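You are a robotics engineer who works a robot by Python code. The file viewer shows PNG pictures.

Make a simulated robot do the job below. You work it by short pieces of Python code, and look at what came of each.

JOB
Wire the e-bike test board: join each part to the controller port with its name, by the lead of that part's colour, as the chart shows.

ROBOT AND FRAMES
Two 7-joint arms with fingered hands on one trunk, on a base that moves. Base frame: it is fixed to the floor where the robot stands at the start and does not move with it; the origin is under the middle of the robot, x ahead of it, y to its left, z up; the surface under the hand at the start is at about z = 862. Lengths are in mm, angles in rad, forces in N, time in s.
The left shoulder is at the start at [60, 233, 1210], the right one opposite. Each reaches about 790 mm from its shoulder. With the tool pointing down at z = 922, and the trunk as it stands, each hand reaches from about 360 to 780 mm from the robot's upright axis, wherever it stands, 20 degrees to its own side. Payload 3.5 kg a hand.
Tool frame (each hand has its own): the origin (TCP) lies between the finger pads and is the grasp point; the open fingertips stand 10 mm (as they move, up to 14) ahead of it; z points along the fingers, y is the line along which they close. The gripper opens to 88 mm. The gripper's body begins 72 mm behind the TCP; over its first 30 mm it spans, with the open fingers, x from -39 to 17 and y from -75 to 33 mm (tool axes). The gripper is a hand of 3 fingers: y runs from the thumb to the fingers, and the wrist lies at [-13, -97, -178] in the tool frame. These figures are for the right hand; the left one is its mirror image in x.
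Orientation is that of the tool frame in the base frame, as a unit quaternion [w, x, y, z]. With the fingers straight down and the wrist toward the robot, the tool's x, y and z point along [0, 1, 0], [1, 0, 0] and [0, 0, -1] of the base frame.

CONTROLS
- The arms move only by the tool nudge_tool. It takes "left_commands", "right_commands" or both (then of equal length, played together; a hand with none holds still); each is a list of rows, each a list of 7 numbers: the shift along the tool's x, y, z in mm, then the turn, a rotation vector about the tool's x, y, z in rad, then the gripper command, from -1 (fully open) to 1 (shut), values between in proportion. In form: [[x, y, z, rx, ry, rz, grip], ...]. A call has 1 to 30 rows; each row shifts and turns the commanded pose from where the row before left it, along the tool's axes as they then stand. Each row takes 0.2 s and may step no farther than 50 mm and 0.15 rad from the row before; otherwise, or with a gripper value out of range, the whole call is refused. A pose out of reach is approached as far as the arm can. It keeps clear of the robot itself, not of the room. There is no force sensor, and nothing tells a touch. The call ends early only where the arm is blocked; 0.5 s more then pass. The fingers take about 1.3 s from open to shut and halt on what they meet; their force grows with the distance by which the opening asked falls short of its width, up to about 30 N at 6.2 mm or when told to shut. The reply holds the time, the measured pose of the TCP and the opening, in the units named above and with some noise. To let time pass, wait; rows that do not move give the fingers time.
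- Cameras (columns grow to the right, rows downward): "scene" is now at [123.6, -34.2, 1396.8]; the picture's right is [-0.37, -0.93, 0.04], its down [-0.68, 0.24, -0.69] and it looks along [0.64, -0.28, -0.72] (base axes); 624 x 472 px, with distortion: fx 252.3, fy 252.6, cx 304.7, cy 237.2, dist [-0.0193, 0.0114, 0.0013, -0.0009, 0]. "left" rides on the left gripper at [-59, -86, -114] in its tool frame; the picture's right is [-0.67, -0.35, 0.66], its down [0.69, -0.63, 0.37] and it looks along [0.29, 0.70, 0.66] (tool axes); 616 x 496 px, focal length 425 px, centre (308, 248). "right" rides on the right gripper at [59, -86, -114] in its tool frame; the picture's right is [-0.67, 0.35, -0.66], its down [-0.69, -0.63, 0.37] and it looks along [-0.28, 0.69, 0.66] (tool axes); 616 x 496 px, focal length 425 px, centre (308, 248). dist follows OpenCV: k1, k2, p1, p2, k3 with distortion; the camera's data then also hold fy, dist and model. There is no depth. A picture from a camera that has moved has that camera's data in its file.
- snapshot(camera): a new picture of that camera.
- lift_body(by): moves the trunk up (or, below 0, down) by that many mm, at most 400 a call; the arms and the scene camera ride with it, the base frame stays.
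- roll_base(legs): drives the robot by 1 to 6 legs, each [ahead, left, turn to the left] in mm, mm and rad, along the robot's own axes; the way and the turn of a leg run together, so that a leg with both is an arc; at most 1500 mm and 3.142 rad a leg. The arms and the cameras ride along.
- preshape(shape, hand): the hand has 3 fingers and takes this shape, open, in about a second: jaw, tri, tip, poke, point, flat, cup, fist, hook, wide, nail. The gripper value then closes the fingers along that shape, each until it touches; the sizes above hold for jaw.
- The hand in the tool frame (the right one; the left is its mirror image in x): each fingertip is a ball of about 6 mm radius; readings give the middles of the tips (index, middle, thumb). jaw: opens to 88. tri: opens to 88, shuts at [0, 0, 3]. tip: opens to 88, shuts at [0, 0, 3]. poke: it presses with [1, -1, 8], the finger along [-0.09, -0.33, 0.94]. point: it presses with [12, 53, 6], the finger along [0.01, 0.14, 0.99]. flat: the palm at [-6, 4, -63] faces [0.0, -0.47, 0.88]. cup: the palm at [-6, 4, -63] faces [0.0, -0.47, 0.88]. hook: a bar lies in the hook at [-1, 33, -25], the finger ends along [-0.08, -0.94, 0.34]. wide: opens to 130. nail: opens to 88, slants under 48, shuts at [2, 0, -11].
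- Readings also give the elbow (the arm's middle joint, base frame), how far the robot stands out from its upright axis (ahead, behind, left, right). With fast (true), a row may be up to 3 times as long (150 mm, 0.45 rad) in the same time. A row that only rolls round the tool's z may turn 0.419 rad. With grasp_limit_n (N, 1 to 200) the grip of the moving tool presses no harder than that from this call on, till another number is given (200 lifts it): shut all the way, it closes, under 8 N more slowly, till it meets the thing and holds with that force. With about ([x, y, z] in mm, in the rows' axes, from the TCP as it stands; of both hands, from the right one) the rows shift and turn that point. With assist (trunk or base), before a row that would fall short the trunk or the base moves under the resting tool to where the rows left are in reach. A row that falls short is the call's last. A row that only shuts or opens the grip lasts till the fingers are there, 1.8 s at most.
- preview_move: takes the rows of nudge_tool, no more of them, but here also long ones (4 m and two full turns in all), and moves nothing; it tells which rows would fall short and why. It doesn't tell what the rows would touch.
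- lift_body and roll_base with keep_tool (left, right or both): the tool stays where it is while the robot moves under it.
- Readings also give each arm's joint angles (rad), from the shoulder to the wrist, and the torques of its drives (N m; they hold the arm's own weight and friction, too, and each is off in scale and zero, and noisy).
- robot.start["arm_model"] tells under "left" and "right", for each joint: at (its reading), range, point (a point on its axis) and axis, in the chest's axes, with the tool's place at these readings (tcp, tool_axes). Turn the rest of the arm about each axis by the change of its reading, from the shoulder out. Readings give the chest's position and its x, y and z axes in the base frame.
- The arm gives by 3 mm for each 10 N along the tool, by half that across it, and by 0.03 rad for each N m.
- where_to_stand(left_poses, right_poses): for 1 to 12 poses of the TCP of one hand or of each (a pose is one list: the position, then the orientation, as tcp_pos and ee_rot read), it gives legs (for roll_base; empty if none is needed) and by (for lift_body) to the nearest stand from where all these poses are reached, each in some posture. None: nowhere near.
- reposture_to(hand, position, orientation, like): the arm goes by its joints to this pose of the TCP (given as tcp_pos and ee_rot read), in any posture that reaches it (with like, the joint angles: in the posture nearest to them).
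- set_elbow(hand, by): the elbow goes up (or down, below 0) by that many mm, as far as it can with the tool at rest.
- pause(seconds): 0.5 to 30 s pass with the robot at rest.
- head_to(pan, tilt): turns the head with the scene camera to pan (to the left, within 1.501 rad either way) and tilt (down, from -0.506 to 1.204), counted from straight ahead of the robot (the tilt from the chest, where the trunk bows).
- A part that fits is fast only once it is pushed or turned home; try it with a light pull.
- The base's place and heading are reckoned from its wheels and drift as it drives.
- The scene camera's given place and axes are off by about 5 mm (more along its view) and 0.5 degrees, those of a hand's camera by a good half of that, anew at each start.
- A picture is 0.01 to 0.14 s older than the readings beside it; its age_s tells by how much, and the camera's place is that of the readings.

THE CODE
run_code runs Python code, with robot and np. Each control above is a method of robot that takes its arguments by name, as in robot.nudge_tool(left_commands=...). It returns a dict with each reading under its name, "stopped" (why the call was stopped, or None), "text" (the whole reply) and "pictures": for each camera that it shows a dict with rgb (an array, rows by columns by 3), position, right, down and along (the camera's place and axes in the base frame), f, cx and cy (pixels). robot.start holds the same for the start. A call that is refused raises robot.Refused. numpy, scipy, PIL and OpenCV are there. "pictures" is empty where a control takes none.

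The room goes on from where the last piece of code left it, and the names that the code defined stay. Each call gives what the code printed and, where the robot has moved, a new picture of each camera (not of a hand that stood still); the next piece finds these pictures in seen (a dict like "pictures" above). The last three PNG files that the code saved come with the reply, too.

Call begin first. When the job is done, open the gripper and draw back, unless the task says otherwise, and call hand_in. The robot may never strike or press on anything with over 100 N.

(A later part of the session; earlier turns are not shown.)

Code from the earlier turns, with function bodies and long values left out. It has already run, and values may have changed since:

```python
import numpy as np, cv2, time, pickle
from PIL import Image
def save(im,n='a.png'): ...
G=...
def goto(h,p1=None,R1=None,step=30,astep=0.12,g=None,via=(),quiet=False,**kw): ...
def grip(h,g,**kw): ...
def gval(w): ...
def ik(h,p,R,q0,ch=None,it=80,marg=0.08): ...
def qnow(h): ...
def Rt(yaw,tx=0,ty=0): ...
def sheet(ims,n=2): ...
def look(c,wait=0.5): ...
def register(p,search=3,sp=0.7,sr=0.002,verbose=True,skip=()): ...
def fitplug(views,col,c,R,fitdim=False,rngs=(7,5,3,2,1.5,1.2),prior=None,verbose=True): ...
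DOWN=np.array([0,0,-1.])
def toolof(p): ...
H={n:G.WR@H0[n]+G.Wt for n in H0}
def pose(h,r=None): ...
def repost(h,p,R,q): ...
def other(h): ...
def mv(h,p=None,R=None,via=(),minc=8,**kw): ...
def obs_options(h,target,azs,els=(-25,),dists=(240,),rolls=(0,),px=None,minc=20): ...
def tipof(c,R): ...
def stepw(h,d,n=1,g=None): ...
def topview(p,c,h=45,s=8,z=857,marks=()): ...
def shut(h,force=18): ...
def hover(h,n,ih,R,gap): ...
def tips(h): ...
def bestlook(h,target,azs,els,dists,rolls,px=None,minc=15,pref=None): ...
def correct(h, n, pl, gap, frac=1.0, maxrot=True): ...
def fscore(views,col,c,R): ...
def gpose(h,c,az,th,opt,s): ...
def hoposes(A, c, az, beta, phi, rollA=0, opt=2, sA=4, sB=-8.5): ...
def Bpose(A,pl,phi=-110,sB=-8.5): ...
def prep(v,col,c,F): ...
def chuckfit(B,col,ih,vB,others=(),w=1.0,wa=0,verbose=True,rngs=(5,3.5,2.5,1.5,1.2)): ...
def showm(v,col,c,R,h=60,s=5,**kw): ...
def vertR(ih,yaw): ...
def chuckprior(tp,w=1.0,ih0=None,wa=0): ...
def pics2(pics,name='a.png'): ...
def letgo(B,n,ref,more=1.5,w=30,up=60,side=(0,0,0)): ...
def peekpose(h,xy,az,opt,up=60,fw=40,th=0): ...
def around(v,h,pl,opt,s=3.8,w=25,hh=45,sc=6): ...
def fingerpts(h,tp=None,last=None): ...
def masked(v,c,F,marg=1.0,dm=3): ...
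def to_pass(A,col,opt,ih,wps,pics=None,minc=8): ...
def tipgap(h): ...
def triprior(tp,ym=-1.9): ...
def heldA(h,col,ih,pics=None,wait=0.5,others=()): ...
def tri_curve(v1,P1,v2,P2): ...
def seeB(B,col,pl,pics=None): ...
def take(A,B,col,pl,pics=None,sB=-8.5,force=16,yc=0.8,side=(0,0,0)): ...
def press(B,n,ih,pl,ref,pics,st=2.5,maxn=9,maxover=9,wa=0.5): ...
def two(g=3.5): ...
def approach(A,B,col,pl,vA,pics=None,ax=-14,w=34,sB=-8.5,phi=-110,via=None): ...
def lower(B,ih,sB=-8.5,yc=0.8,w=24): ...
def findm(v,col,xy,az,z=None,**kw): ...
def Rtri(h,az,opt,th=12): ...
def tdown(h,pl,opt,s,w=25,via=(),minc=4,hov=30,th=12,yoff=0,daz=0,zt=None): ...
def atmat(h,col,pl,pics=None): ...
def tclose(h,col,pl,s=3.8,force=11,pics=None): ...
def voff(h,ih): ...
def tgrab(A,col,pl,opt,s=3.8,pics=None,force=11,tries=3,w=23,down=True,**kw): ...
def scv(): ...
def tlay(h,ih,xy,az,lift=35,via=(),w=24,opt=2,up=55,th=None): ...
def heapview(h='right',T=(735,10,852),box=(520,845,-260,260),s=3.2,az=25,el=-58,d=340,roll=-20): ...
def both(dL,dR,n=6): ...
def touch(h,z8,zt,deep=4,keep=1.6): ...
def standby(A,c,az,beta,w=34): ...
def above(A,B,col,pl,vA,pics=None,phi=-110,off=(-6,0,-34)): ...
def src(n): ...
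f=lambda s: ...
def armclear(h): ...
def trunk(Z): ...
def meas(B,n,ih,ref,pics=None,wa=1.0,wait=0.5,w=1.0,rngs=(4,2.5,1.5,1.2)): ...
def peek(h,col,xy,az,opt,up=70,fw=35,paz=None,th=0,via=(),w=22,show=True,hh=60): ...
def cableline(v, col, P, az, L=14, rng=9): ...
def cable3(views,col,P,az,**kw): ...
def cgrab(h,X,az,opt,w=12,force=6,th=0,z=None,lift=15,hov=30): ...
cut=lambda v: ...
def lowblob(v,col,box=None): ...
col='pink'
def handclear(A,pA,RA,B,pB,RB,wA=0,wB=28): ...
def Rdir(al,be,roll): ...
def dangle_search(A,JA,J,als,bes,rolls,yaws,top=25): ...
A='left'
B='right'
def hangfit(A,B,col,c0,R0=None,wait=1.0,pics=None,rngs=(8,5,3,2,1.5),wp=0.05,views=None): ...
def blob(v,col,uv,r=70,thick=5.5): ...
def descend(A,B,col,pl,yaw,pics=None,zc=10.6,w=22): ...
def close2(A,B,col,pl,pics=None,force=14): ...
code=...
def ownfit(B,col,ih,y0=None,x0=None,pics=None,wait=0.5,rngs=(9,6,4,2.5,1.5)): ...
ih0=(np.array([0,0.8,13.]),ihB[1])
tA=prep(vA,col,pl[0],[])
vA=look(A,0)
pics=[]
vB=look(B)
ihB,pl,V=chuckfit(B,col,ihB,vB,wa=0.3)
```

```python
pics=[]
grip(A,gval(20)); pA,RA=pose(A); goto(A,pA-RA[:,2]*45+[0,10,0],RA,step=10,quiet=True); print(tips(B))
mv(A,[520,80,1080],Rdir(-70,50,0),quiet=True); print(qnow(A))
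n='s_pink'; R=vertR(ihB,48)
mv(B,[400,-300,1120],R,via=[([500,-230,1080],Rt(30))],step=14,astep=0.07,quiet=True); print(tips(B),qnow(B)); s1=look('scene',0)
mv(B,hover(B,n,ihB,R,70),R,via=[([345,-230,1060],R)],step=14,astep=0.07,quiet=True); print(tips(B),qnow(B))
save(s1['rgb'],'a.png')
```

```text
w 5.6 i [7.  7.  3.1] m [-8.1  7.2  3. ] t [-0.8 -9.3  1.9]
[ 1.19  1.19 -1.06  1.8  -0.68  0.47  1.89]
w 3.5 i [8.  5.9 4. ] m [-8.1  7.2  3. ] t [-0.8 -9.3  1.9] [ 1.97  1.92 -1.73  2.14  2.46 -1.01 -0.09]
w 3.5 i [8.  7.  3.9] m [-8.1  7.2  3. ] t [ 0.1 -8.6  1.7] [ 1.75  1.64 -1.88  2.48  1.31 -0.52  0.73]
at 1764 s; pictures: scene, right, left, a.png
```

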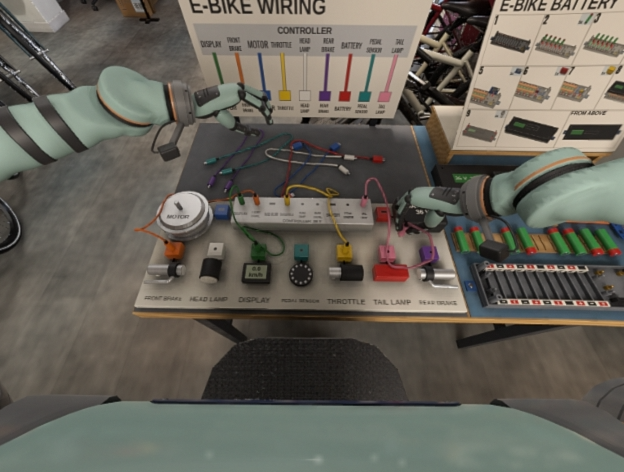

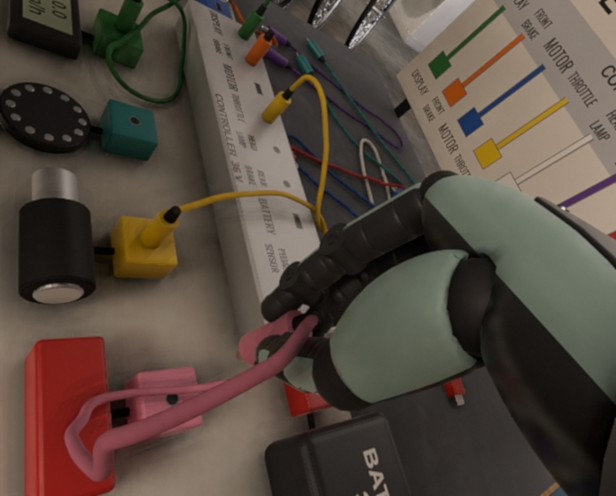

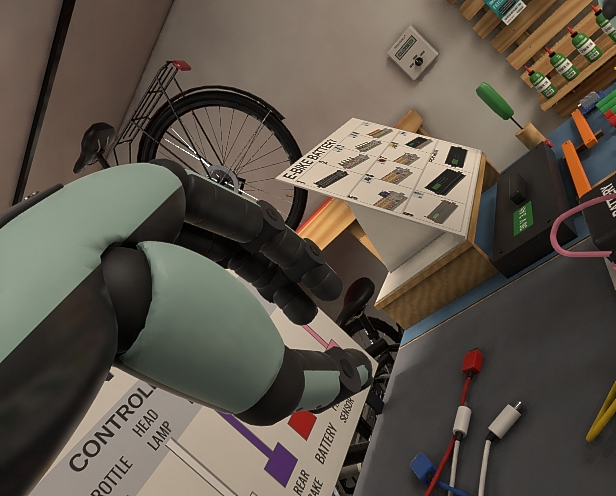

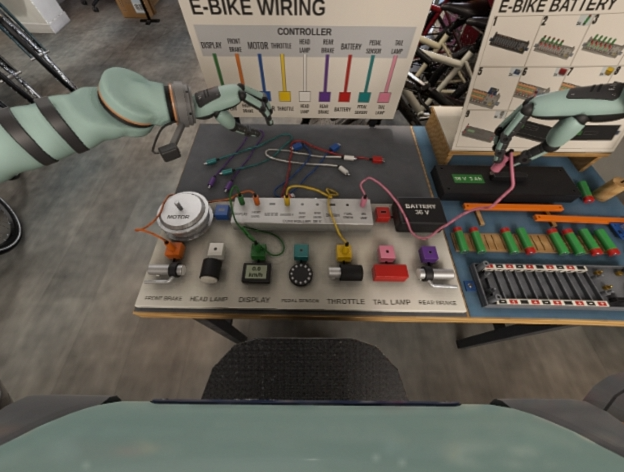

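```python
pics=[]
o=obs_options(A,H[n]+[0,0,8],[-110,-100,-90,-80],[-36,-30],[250,275],[40,25],px=(470,200),minc=15)
for c in sorted(o,key=lambda c:c[0])[:12]: print(round(c[0],2),c[1:5],c[5].round(),c[7])
ref=bestlook(A,H[n]+[0,0,8],[-102,-95],[-36],[265],[40,25],minc=15)
vB=register(look(B,0),verbose=False); print(tips(B))
```

```text
0.0 (-110, -36, 250, 40) [ 455. -124.  957.] (23.3, 'mtip', 'rel_c_pink')
0.0 (-110, -36, 250, 25) [ 456. -114.  944.] (16.2, 'mtip', 'rel_c_pink')
0.0 (-110, -36, 275, 40) [ 462. -105.  972.] (39.2, 'mtip', 'rel_c_pink')
0.0 (-110, -36, 275, 25) [463. -95. 958.] (35.0, 'mtip', 'rel_c_pink')
0.0 (-110, -30, 250, 40) [ 457. -118.  947.] (16.9, 'mtip', 'rel_c_pink')
0.0 (-110, -30, 275, 40) [465. -98. 959.] (34.7, 'mtip', 'rel_c_pink')
0.0 (-110, -30, 275, 25) [465. -89. 945.] (34.7, 'mtip', 'rel_c_pink')
0.0 (-100, -36, 250, 40) [ 442. -109.  957.] (35.3, 'mtip', 'rel_c_pink')
0.0 (-100, -36, 250, 25) [441. -99. 944.] (34.9, 'mtip', 'plug_c_pink')
0.0 (-100, -36, 275, 40) [446. -89. 972.] (53.8, 'mtip', 'rel_c_pink')
0.0 (-100, -36, 275, 25) [445. -79. 958.] (50.7, 'ttip', 'ctrl')
0.0 (-100, -30, 250, 40) [ 443. -103.  947.] (33.8, 'mtip', 'rel_c_pink')
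view (-102, -36, 265, 40) [ 1.54  0.63 -1.47  1.52 -0.96  0.71  1.96]
left reg 3 rms 0.17 d [-0.89  0.07  1.43] [-0.9   1.41  1.11]
w 3.5 i [8.  7.  3.9] m [-8.1  7.2  3. ] t [ 0.1 -8.6  1.7]
at 1767 s; pictures: scene, left
```

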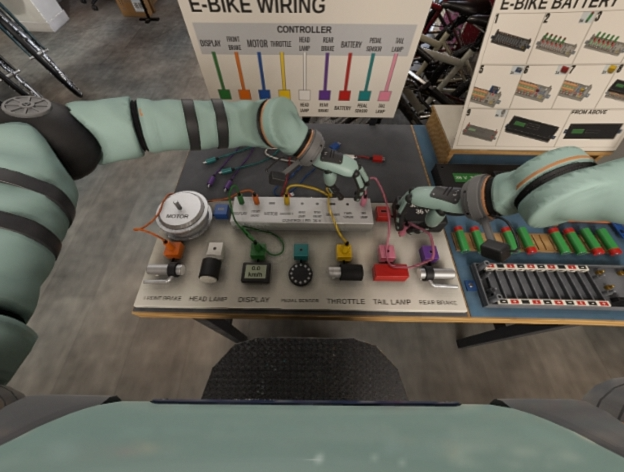

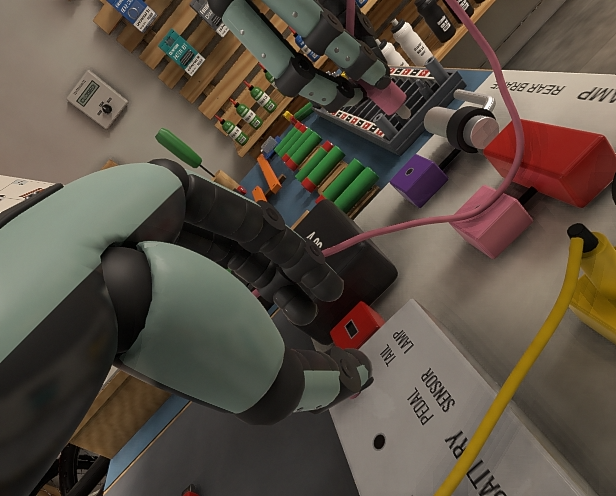

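```python
p,R=pose(B); mv(B,p+[12,-85,10],R,step=12,quiet=True); a=look(A); print(tips(B))
mv(B,p+[15,-85,-25],R,step=12,quiet=True); b=look(A); 
save(sheet([a['rgb'][:330,286:],b['rgb'][:330,286:]]),'a.png')
```

```text
w 3.5 i [8.  7.  3.9] m [-8.1  7.2  3. ] t [ 0.1 -8.6  1.7]
at 1772 s; pictures: scene, right, a.png
```

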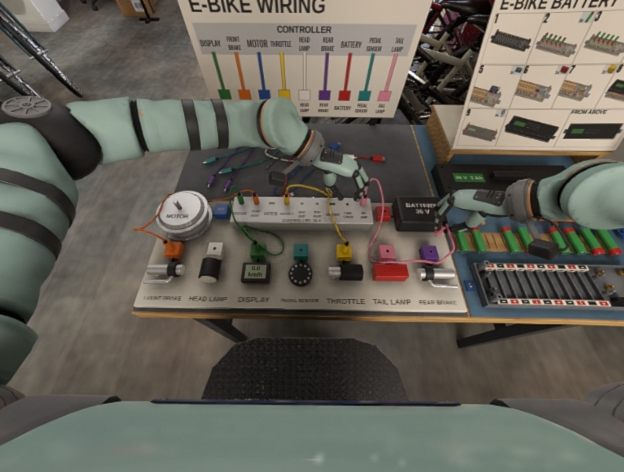

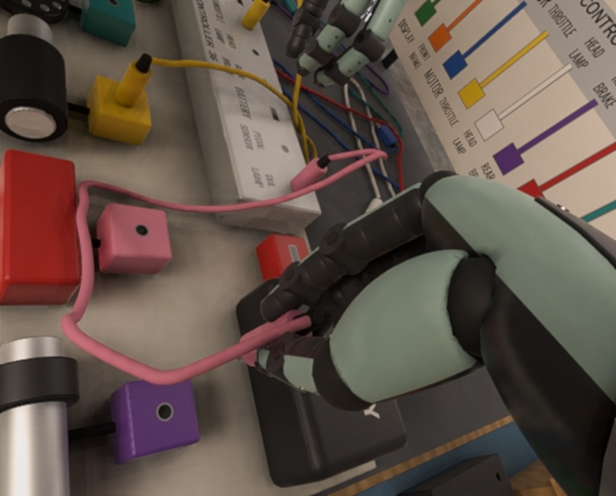

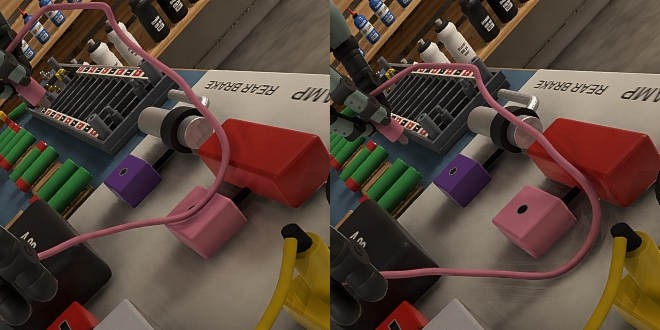

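```python
pics=[]
R=vertR(ihB,48); p=hover(B,n,ihB,R,19); mv(B,p,R,via=[(p+[0,-20,14],R)],step=12,astep=0.06,minc=2,quiet=True); print(qnow(B))
ref=register(look(A))
ihB,pl,e=meas(B,n,ihB,ref,pics,wa=0.2,w=0.5); print(tips(B))
pics2(pics)
```

```text
[ 1.54  1.53 -1.85  2.41  0.94 -0.47  0.94]
left reg 3 rms 0.18 d [-0.95  0.01  1.47] [-1.58  1.19 -0.94]
tip-hole [-0.9  0.9 23. ] gap 31.4 lean [-4.4  1.7]  ih [-0.6 -0.7  9.4] z 938.5 w 3.5
w 3.5 i [8.  7.  3.9] m [-8.4  6.   2.9] t [ 0.1 -8.6  1.7]
at 1775 s; pictures: scene, right, a.png
```

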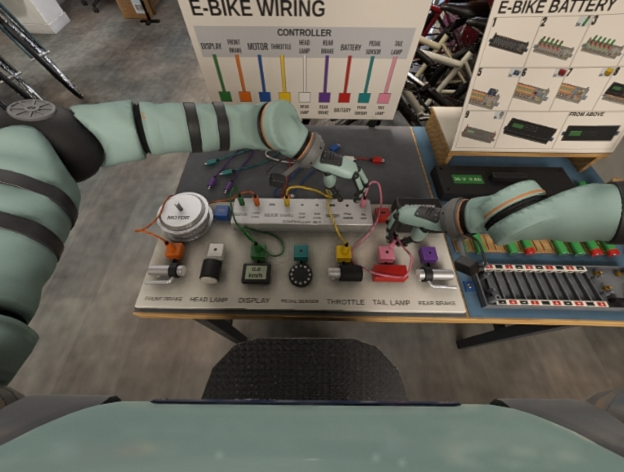

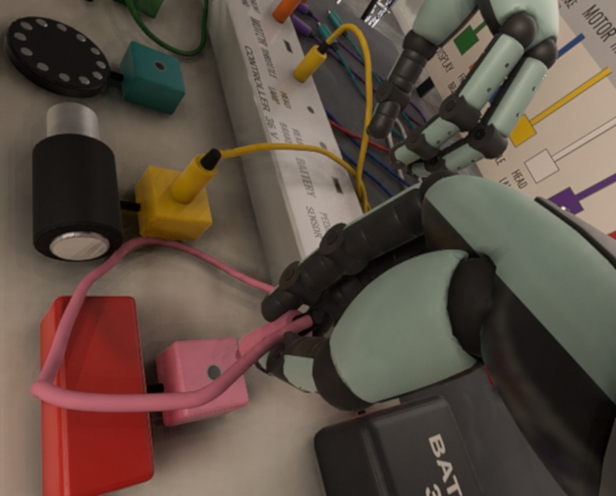

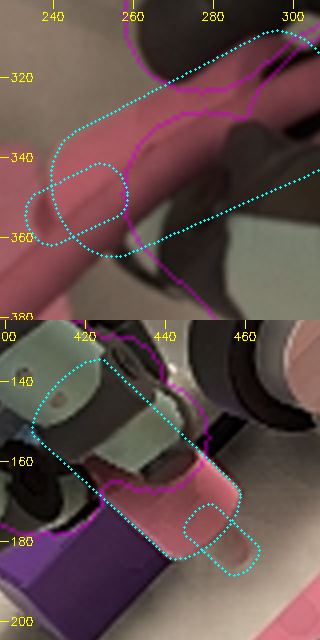

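```python
pics=[]
print(armclear(B))
correct(B,n,pl,12,frac=0.7)
ihB,pl,e=meas(B,n,ihB,ref,pics,wa=2,w=0.5)
stepw(B,[-e[0],-e[1],5-e[2]],3)
ihB,pl,e=meas(B,n,ihB,ref,pics,wa=3,w=0.5)
stepw(B,[-e[0],-e[1],2-e[2]],2)
ihB,pl,e=meas(B,n,ihB,ref,pics,wa=3,w=0.5)
pics2(pics)
```

```text
(166.8, 'arm13', 'parts')
tip-hole [-1.1  0.3 11.8] gap 20.3 lean [-1.8  0.6]  ih [-0.5 -0.9  9.4] z 928.6 w 3.5
tip-hole [ 0.4 -0.7  5.1] gap 13.6 lean [-1.7  0.6]  ih [-0.4 -1.   9.4] z 920.4 w 3.5
tip-hole [-0.4  0.1  2. ] gap 10.5 lean [-1.5  0.6]  ih [-0.5 -1.1  9.7] z 918.8 w 3.5
at 1779 s; pictures: scene, right, a.png
```

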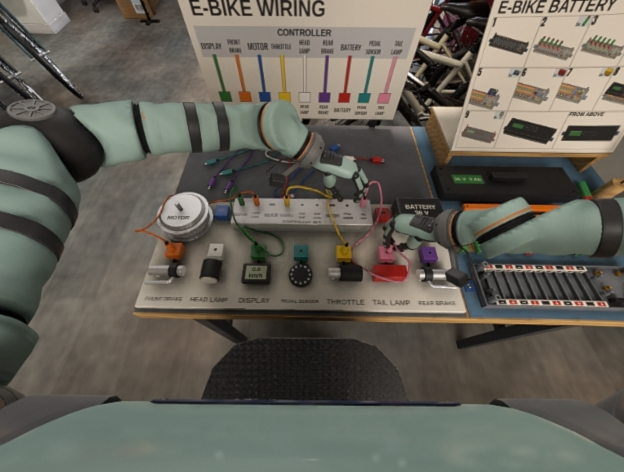

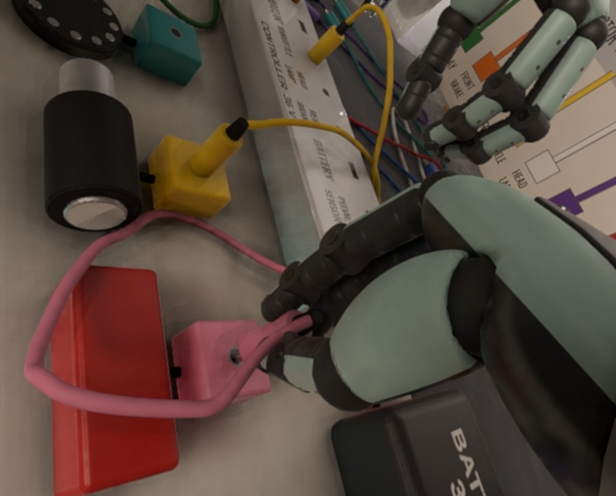

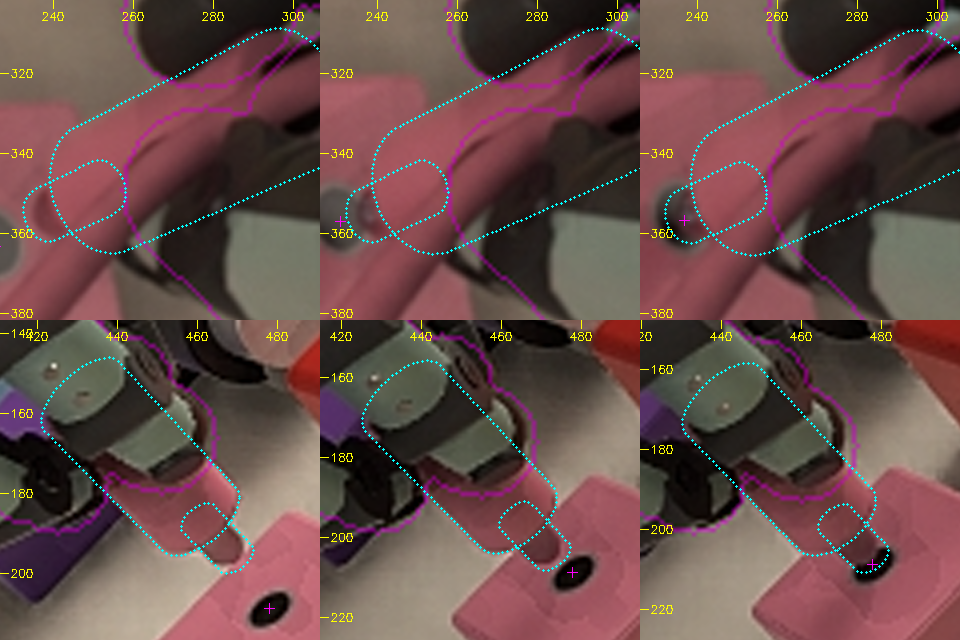

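```python
code='''
def press2(B,n,ih,pl,ref,pics,st=2.4,maxn=9,maxlost=9.5,wa=1.0,w=0.3):
    z0=pose(B)[0][2]; g0=pl[0][2]-14-H[n][2]; cmd=0
    for k in range(maxn):
        e=tipof(*pl)-H[n]; d=np.r_[np.clip(-e[:2]*0.6,-0.7,0.7)*(e[2]>0.3),-st]; stepw(B,d,2); cmd+=st
        ih,pl,e=meas(B,n,ih,ref,pics,wa=wa,w=w); gap=pl[0][2]-14-H[n][2]; G.over=cmd-(z0-pose(B)[0][2]); lost=cmd-(g0-gap)
        print('      over %.1f lost %.1f gap %.1f'%(G.over,lost,tipgap(B)[0]))
        if gap<0.4 or lost>maxlost or pl[1][2,2]>-0.985: break
        if e[2]>-0.8 and lost>3.5: print('on the rim'); break
    G.gap=gap
    return ih,pl
'''
open('lib76.py','w').write(code); exec(code)
pics=[]
ihB,pl=press2(B,n,ihB,pl,ref,pics,wa=1.5)
pics2(pics)
```

```text
tip-hole [-0.2  0.6  0.3] gap 8.8 lean [-1.1  0.9]  ih [-0.2 -1.3  9.4] z 917.2 w 3.5
      over 0.8 lost 0.8 gap 15.3
tip-hole [-0.2  0.6 -1.3] gap 7.2 lean [-1.   0.6]  ih [-0.4 -1.1  9.4] z 915.0 w 3.7
      over 1.0 lost 1.5 gap 15.3
tip-hole [-0.1  1.  -3.5] gap 5.0 lean [-0.6  0.6]  ih [-0.1 -1.2  9.4] z 912.3 w 3.7
      over 0.7 lost 1.7 gap 15.3
tip-hole [ 0.1  1.  -4.2] gap 4.3 lean [-0.6  0.6]  ih [-0.4 -0.9  9.4] z 912.2 w 3.8
      over 3.0 lost 3.4 gap 15.3
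tip-hole [ 0.2  1.  -5.6] gap 2.9 lean [-0.3  0.5]  ih [-0.4 -0.6  9.5] z 910.4 w 3.8
      over 3.6 lost 4.5 gap 15.3
tip-hole [ 0.3  0.8 -9. ] gap -0.5 lean [-0.5 -0.1]  ih [-0.1 -1.   9.1] z 906.6 w 4.2
      over 2.2 lost 3.4 gap 15.3
at 1786 s; pictures: scene, right, a.png
```

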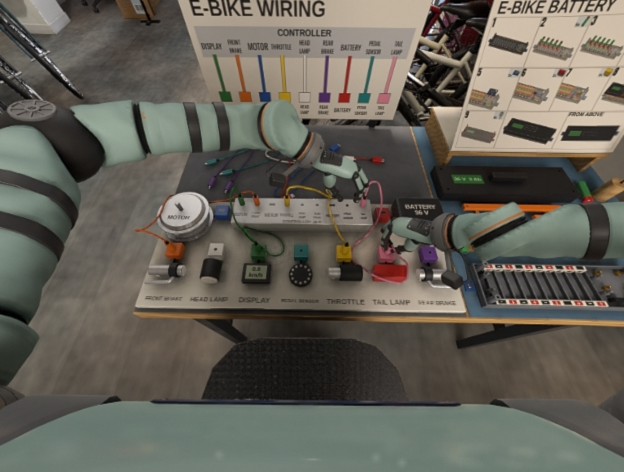

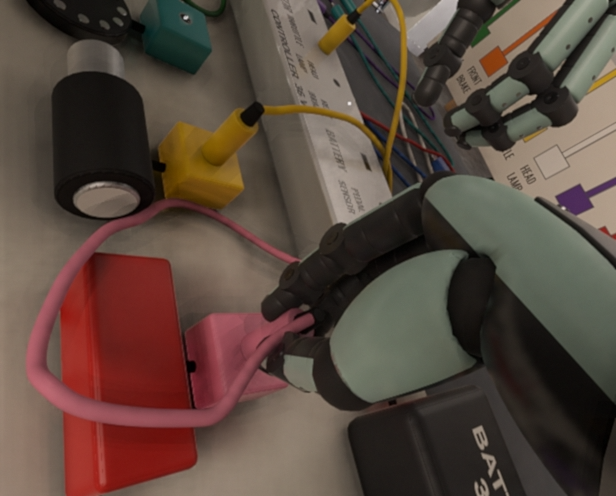

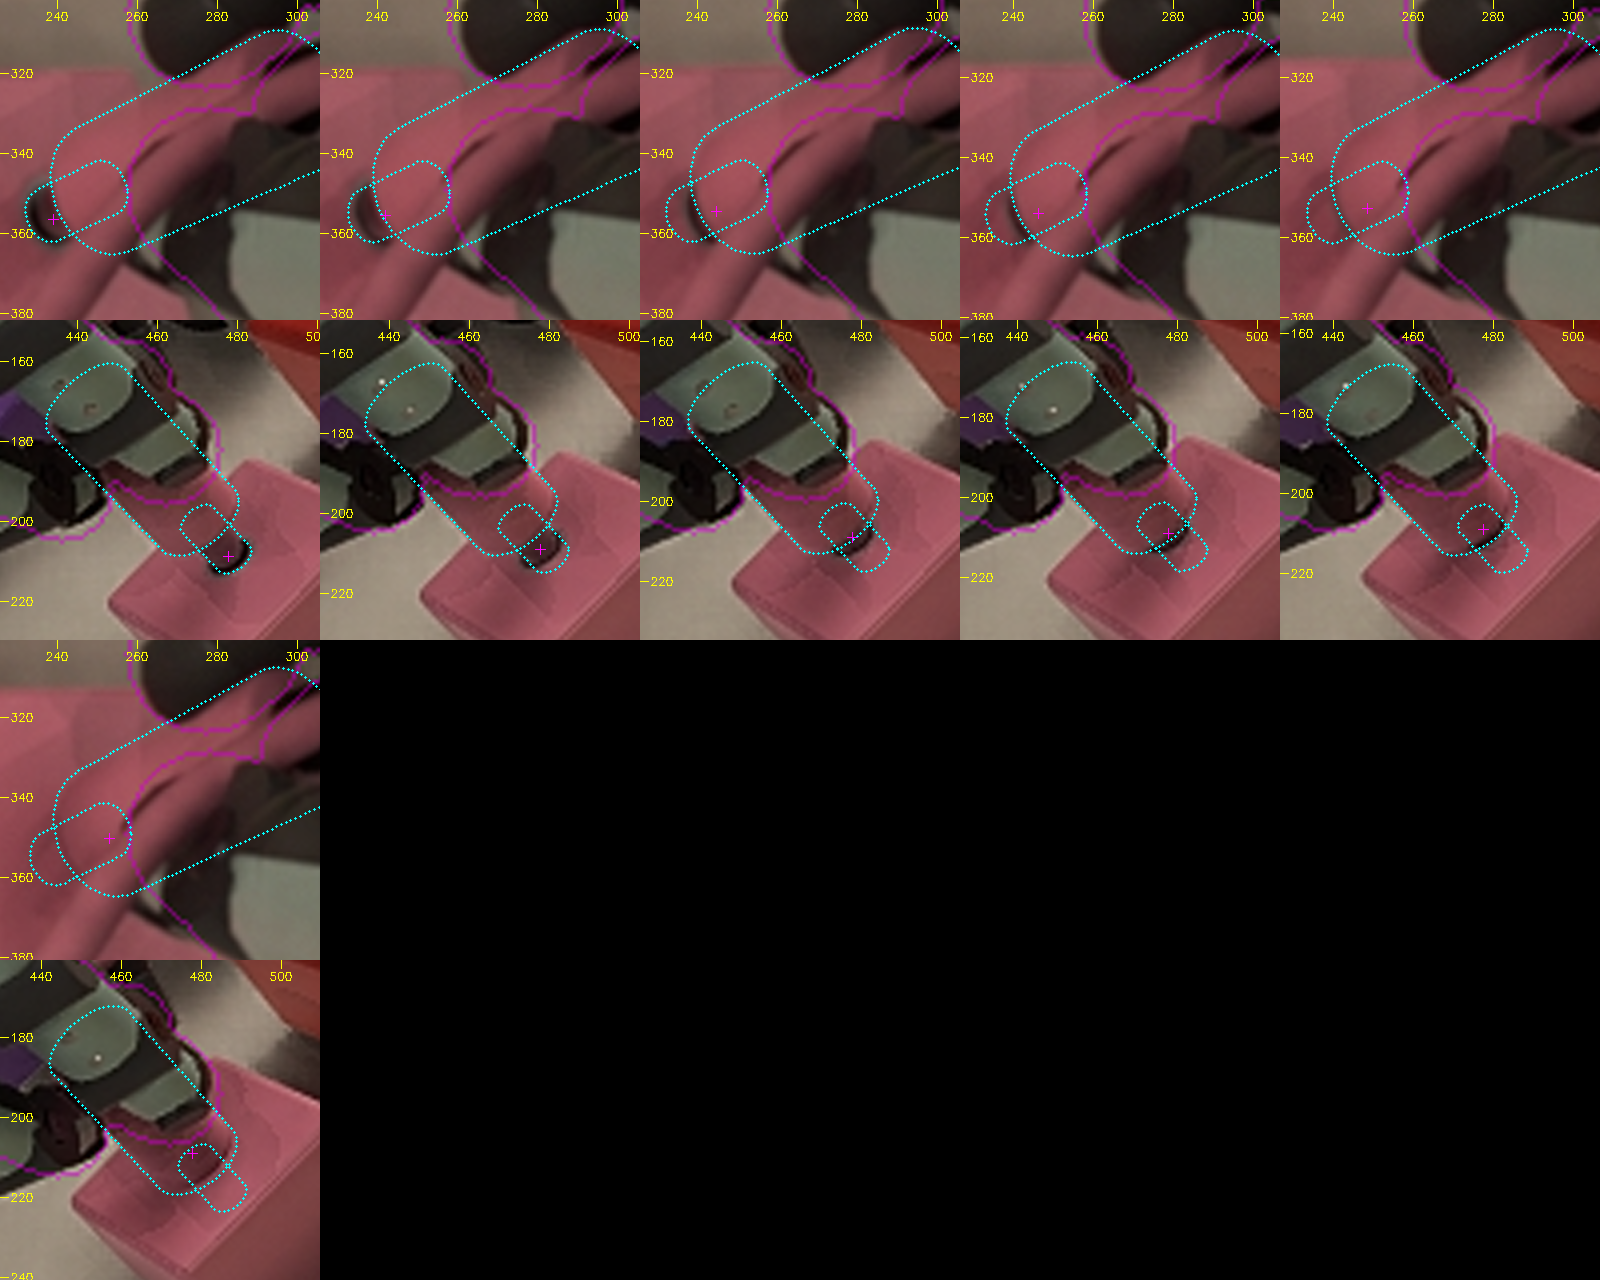

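```python
ims=letgo(B,n,ref,more=2.0,w=26,side=(-25,0,0),up=75)
save(sheet(ims,2),'a.png')
```

```text
pink c [ 362.61 -190.33  897.65] axis [0.004, -0.003, -1.0] az -41.2 n [(24, 125), (21, 92)] mad 0.43 
s_pink seat gap -0.94
at 1792 s; pictures: scene, right, a.png
```

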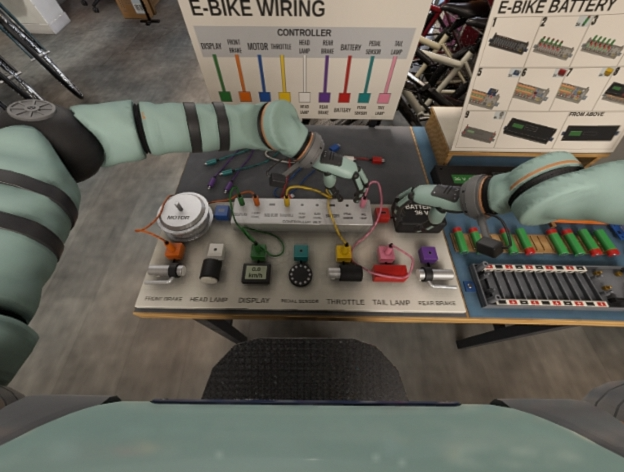

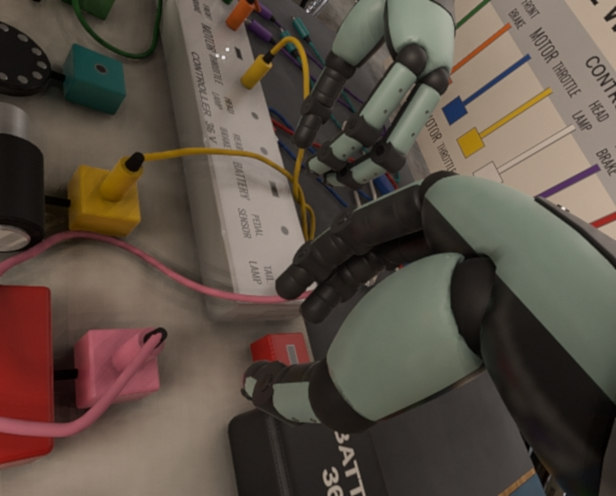

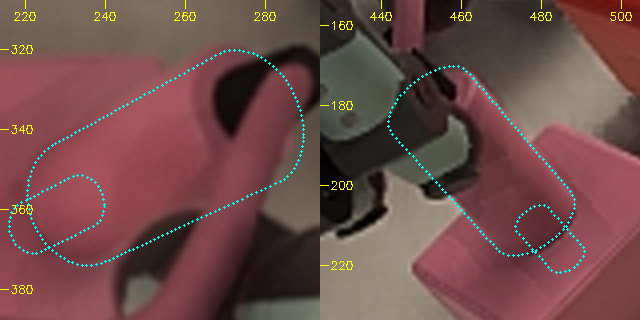

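```python
pB,RB=pose('right'); mv('right',[470,-330,1080],Rt(40),via=[(pB+[20,-20,60],RB)],quiet=True)
pA,RA=pose('left'); mv('left',[470,230,1130],Rt(-30,-15),via=[(pA+[10,40,70],RA)],quiet=True); print(qnow('left'))
if qnow('left')[5]>0:
    q0=np.array([1.5,1.1,-1.0,1.9,1.8,-1.2,0.6]); q,ok=ik('left',np.array([470,230,1130.]),Rt(-30,-15),q0); print(q,ok)
    repost('left',[470,230,1130],Rt(-30,-15),q)
vR=heapview('right',T=(660,-20,852),box=(490,830,-280,300),s=2.8); save(np.array(Image.open('a.png')),'b.png')
mv('right',[520,-300,1060],Rt(40),quiet=True)
vL=heapview('left',T=(640,40,852),box=(490,830,-280,300),s=2.8)
```

```text
[ 0.72  0.93  0.09  2.15 -2.57  1.9   2.79]
[ 1.23  1.66 -0.87  2.19  1.71 -0.9   0.73] True
left at [ 470.13  229.85 1130.3 ] [ 1.23  1.68 -0.86  2.19  1.73 -0.9   0.72]
at 1811 s; pictures: scene, right, left, b.png, a.png
```

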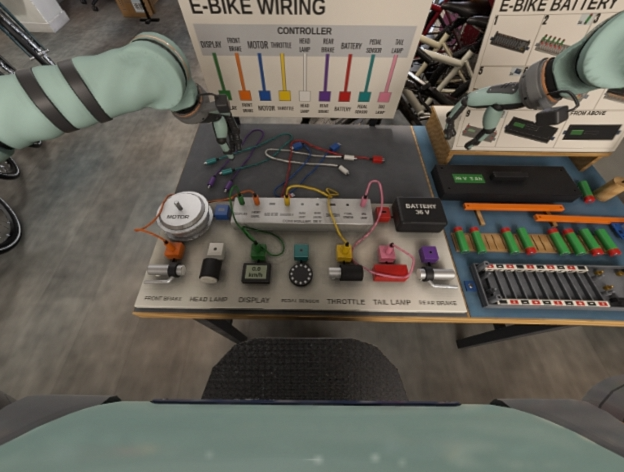

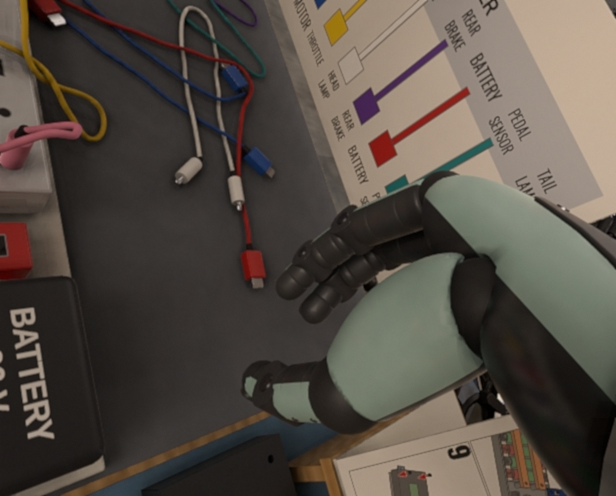

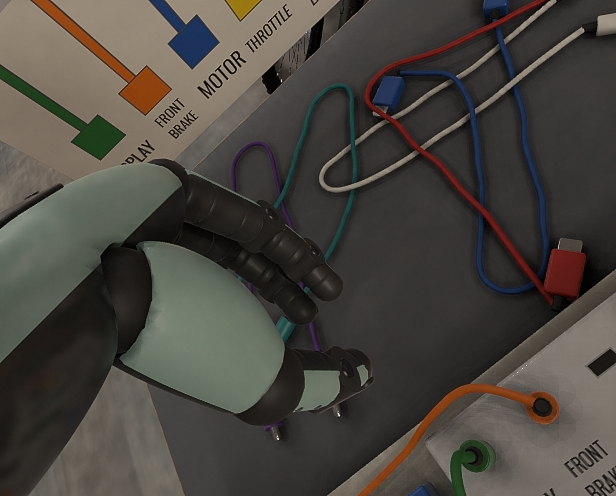

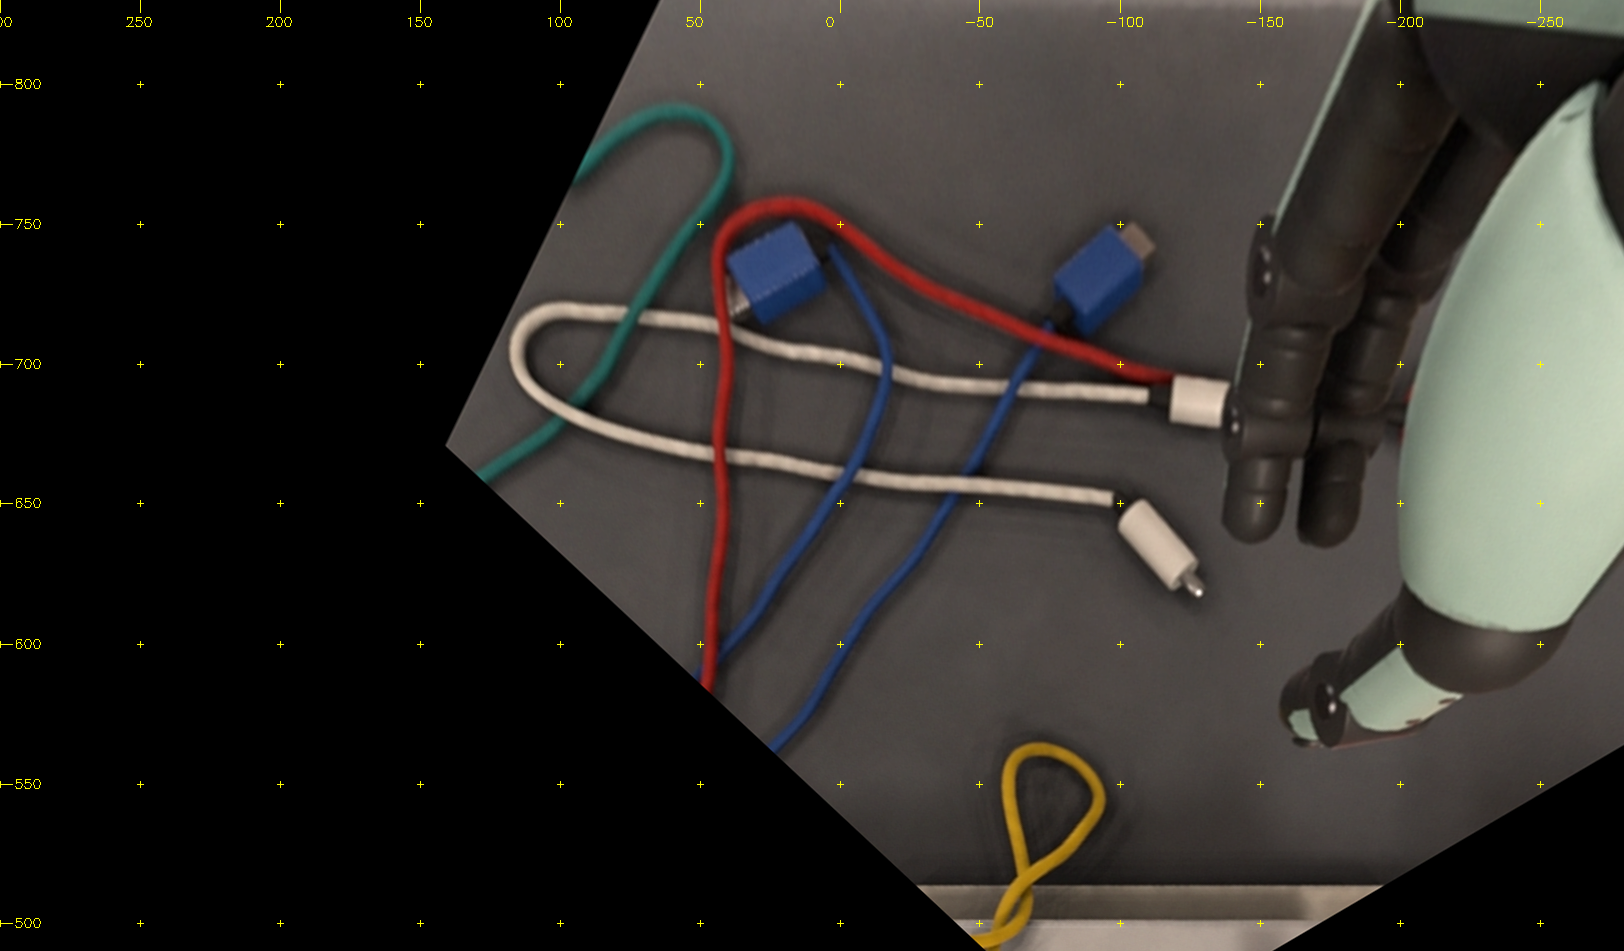

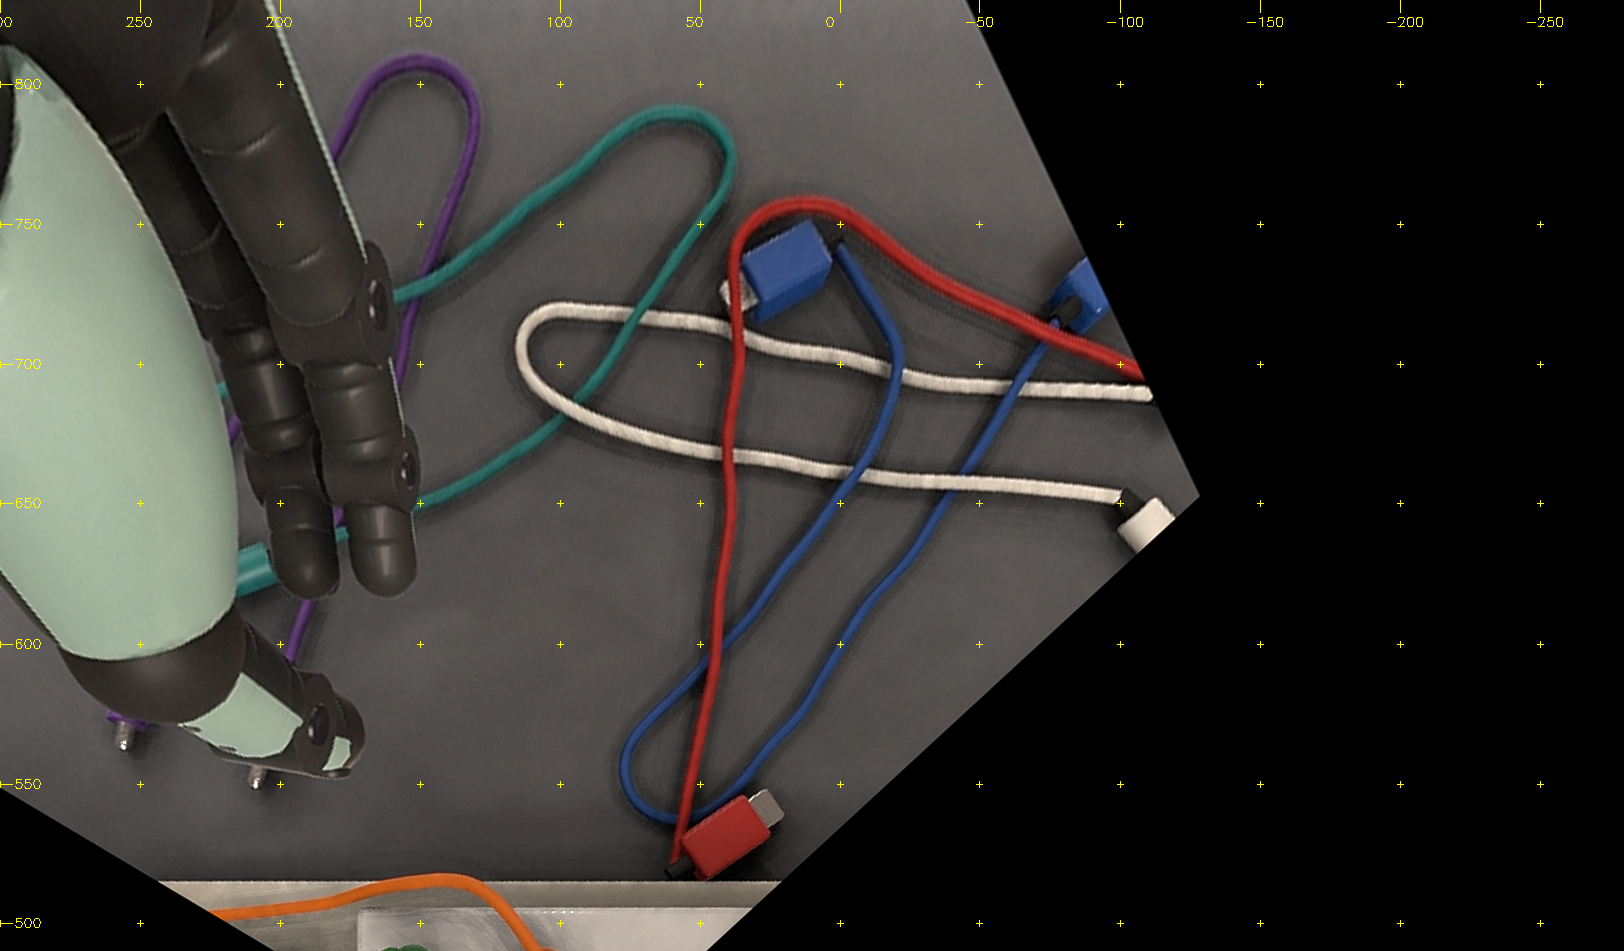

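```python
col='red';A='left';B='right'; P=[568,51,858]
trunk(1150)
p,R=peekpose('left',P,185,1,up=85,fw=30); mv('left',p,R,quiet=True); v2=register(look('left'),verbose=False); print(qnow('left'),armclear('left'))
X,d=cable3([vL,v2],'red',P,170)
save(sheet([topview(v2,X,60,6,X[2],[(X,2)]),np.clip(v2['rgb']*1.2,0,255).astype(np.uint8)]),'a.png')
```

```text
trunk [  12.  -12. 1151.] (208.7, 'arm11', 'axle') (162.5, 'arm13', 'stand')
[ 1.35  0.58 -0.87  1.05  2.13 -1.52 -0.45] (113.2, 'arm8', 'axle')
cable [567.9  50.4 856.3] dir [-0.98  0.21 -0.01] az 168 angle 10
at 1817 s; pictures: scene, left, a.png
```

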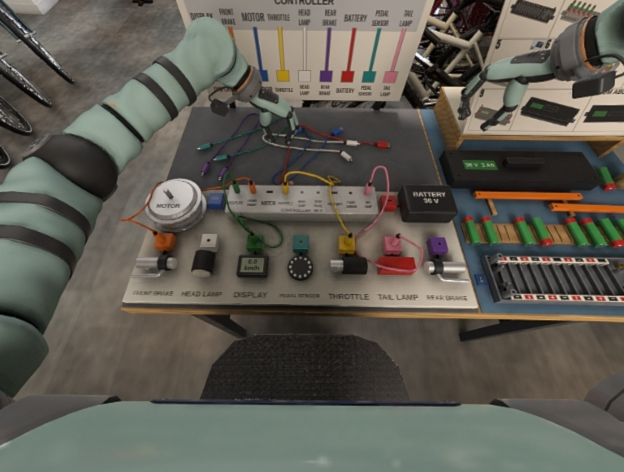

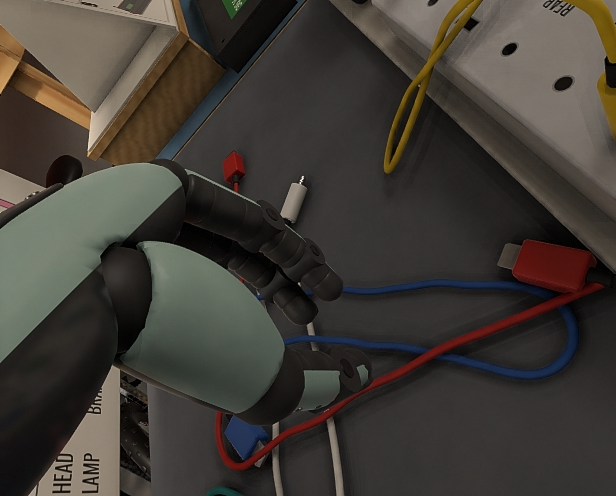

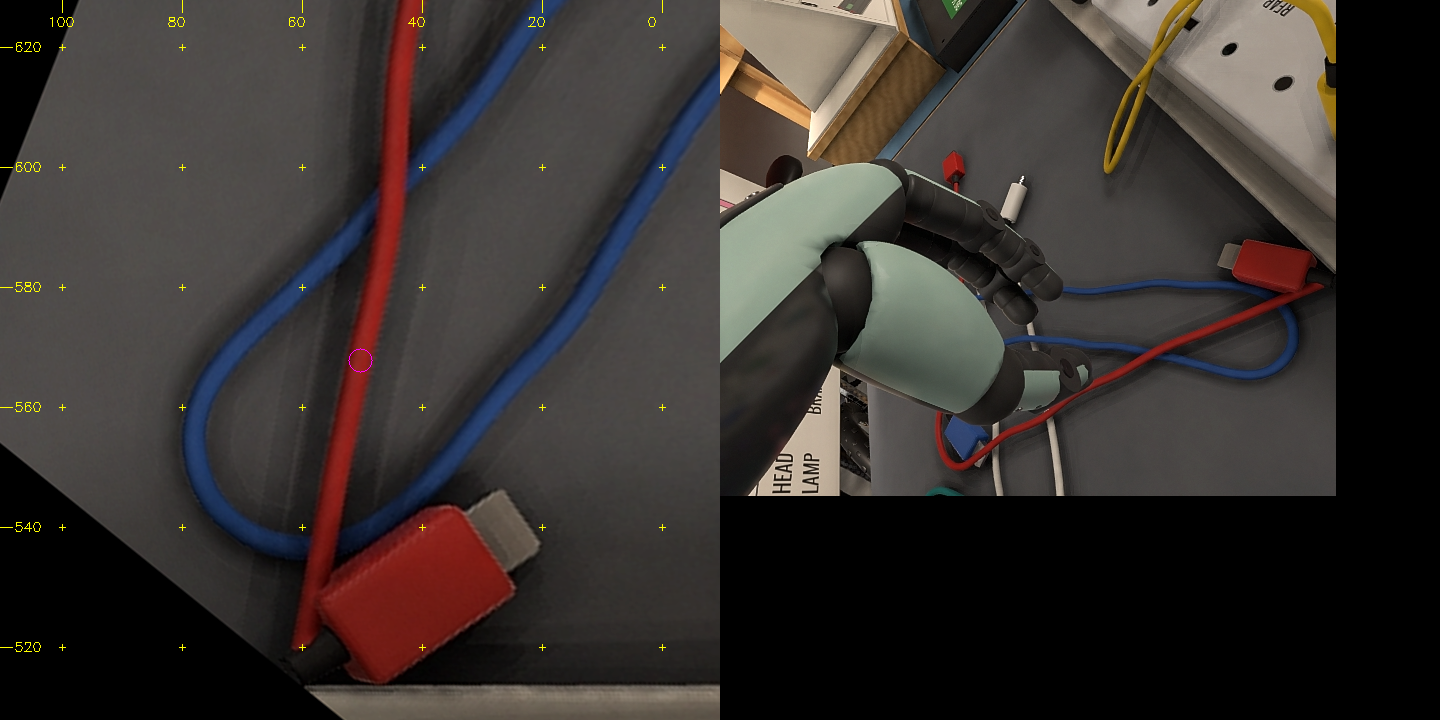

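```python
cgrab('left',[568,50.4,857.5],171,1,w=11,force=6,lift=15)
stepw('left',[8,0,35],4); print(tips('left'))
```

```text
touch at 860.8 over 4.1 now 860.6
   down err [-0.21 -0.08  0.  ] [ 1.22  0.49 -0.84  0.98  2.15 -1.57 -0.75]
width 0.0 [[-6.9, -2.1, 1.5], [6.2, 1.4, 3.7], [-0.8, -6.9, 3.9]]
w 0.0 i [-6.9 -2.1  1.5] m [6.6 1.  5.8] t [-1.3 -6.4  3.8]
w 0.0 i [-6.9 -2.1  1.5] m [3.8 2.1 5.3] t [-1.3 -6.4  3.8]
at 1828 s; pictures: scene, left, b.png
```

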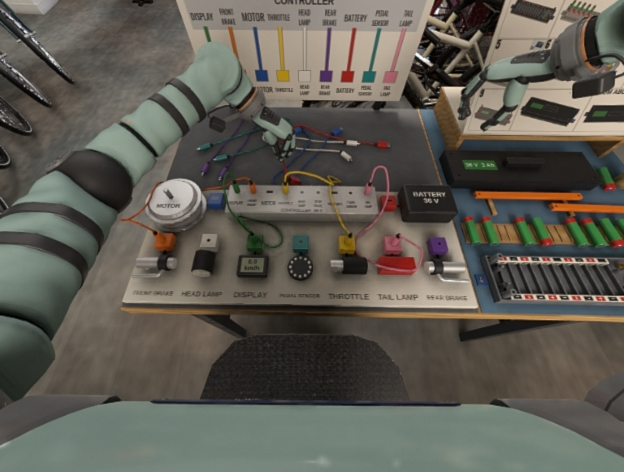

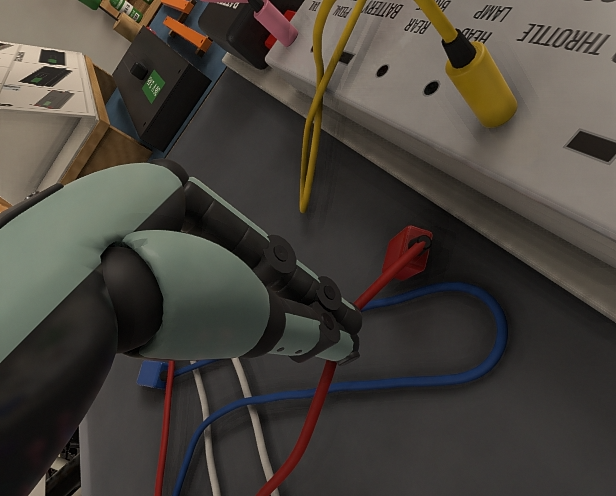

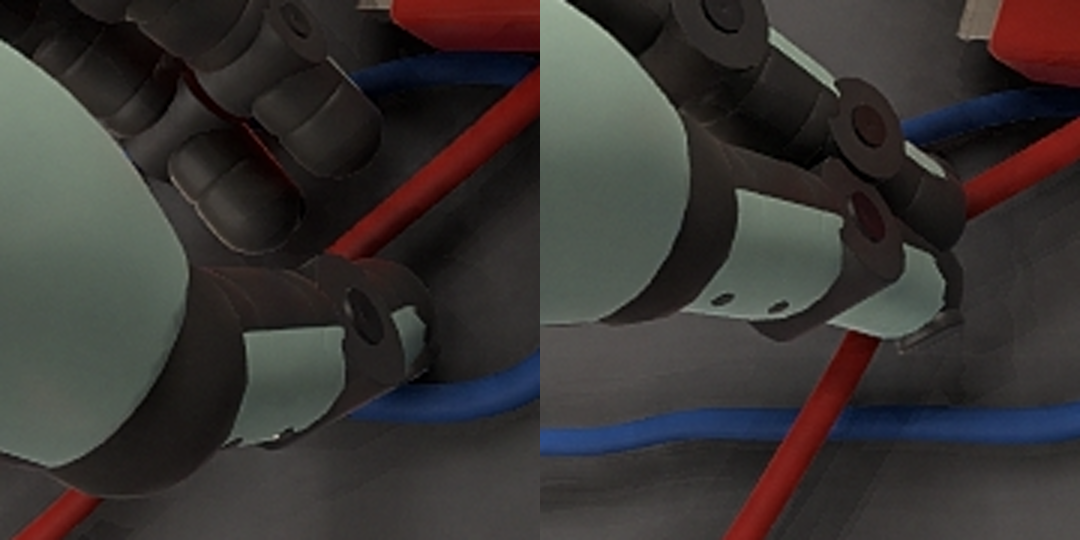

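```python
mv('left',[595,35,975],Rt(-85),step=12,quiet=True); print(tips('left'))
trunk(1175)
RA=Rdir(-75,45,-40); mv('left',[575,-10,1020],RA,step=12,astep=0.07,quiet=True); print(tips('left'),qnow('left'))
J=np.array([560,-60,1000.]); RB=Rt(8); grip(B,gval(34))
mv(B,J+[-12,-45,50],RB,quiet=True); print(qnow(B))
vB=register(look(B,1.5),verbose=False); vA=register(look(A,0),verbose=False)
```

```text
w 0.0 i [-6.9 -2.1  1.5] m [3.8 2.1 5.3] t [-1.  -5.3  4.1]
trunk [   7.  -12. 1172.] (144.6, 'arm8', 'axle') (159.0, 'arm13', 'stand')
w 0.0 i [-6.9 -2.1  1.5] m [3.8 2.1 5.3] t [-0.2 -4.9  4.2] [ 0.93  0.67 -0.69  1.71  1.15 -0.6   0.7 ]
[ 2.18  0.92 -2.    1.82  1.6  -0.94  1.62]
at 1841 s; pictures: scene, right, left
```

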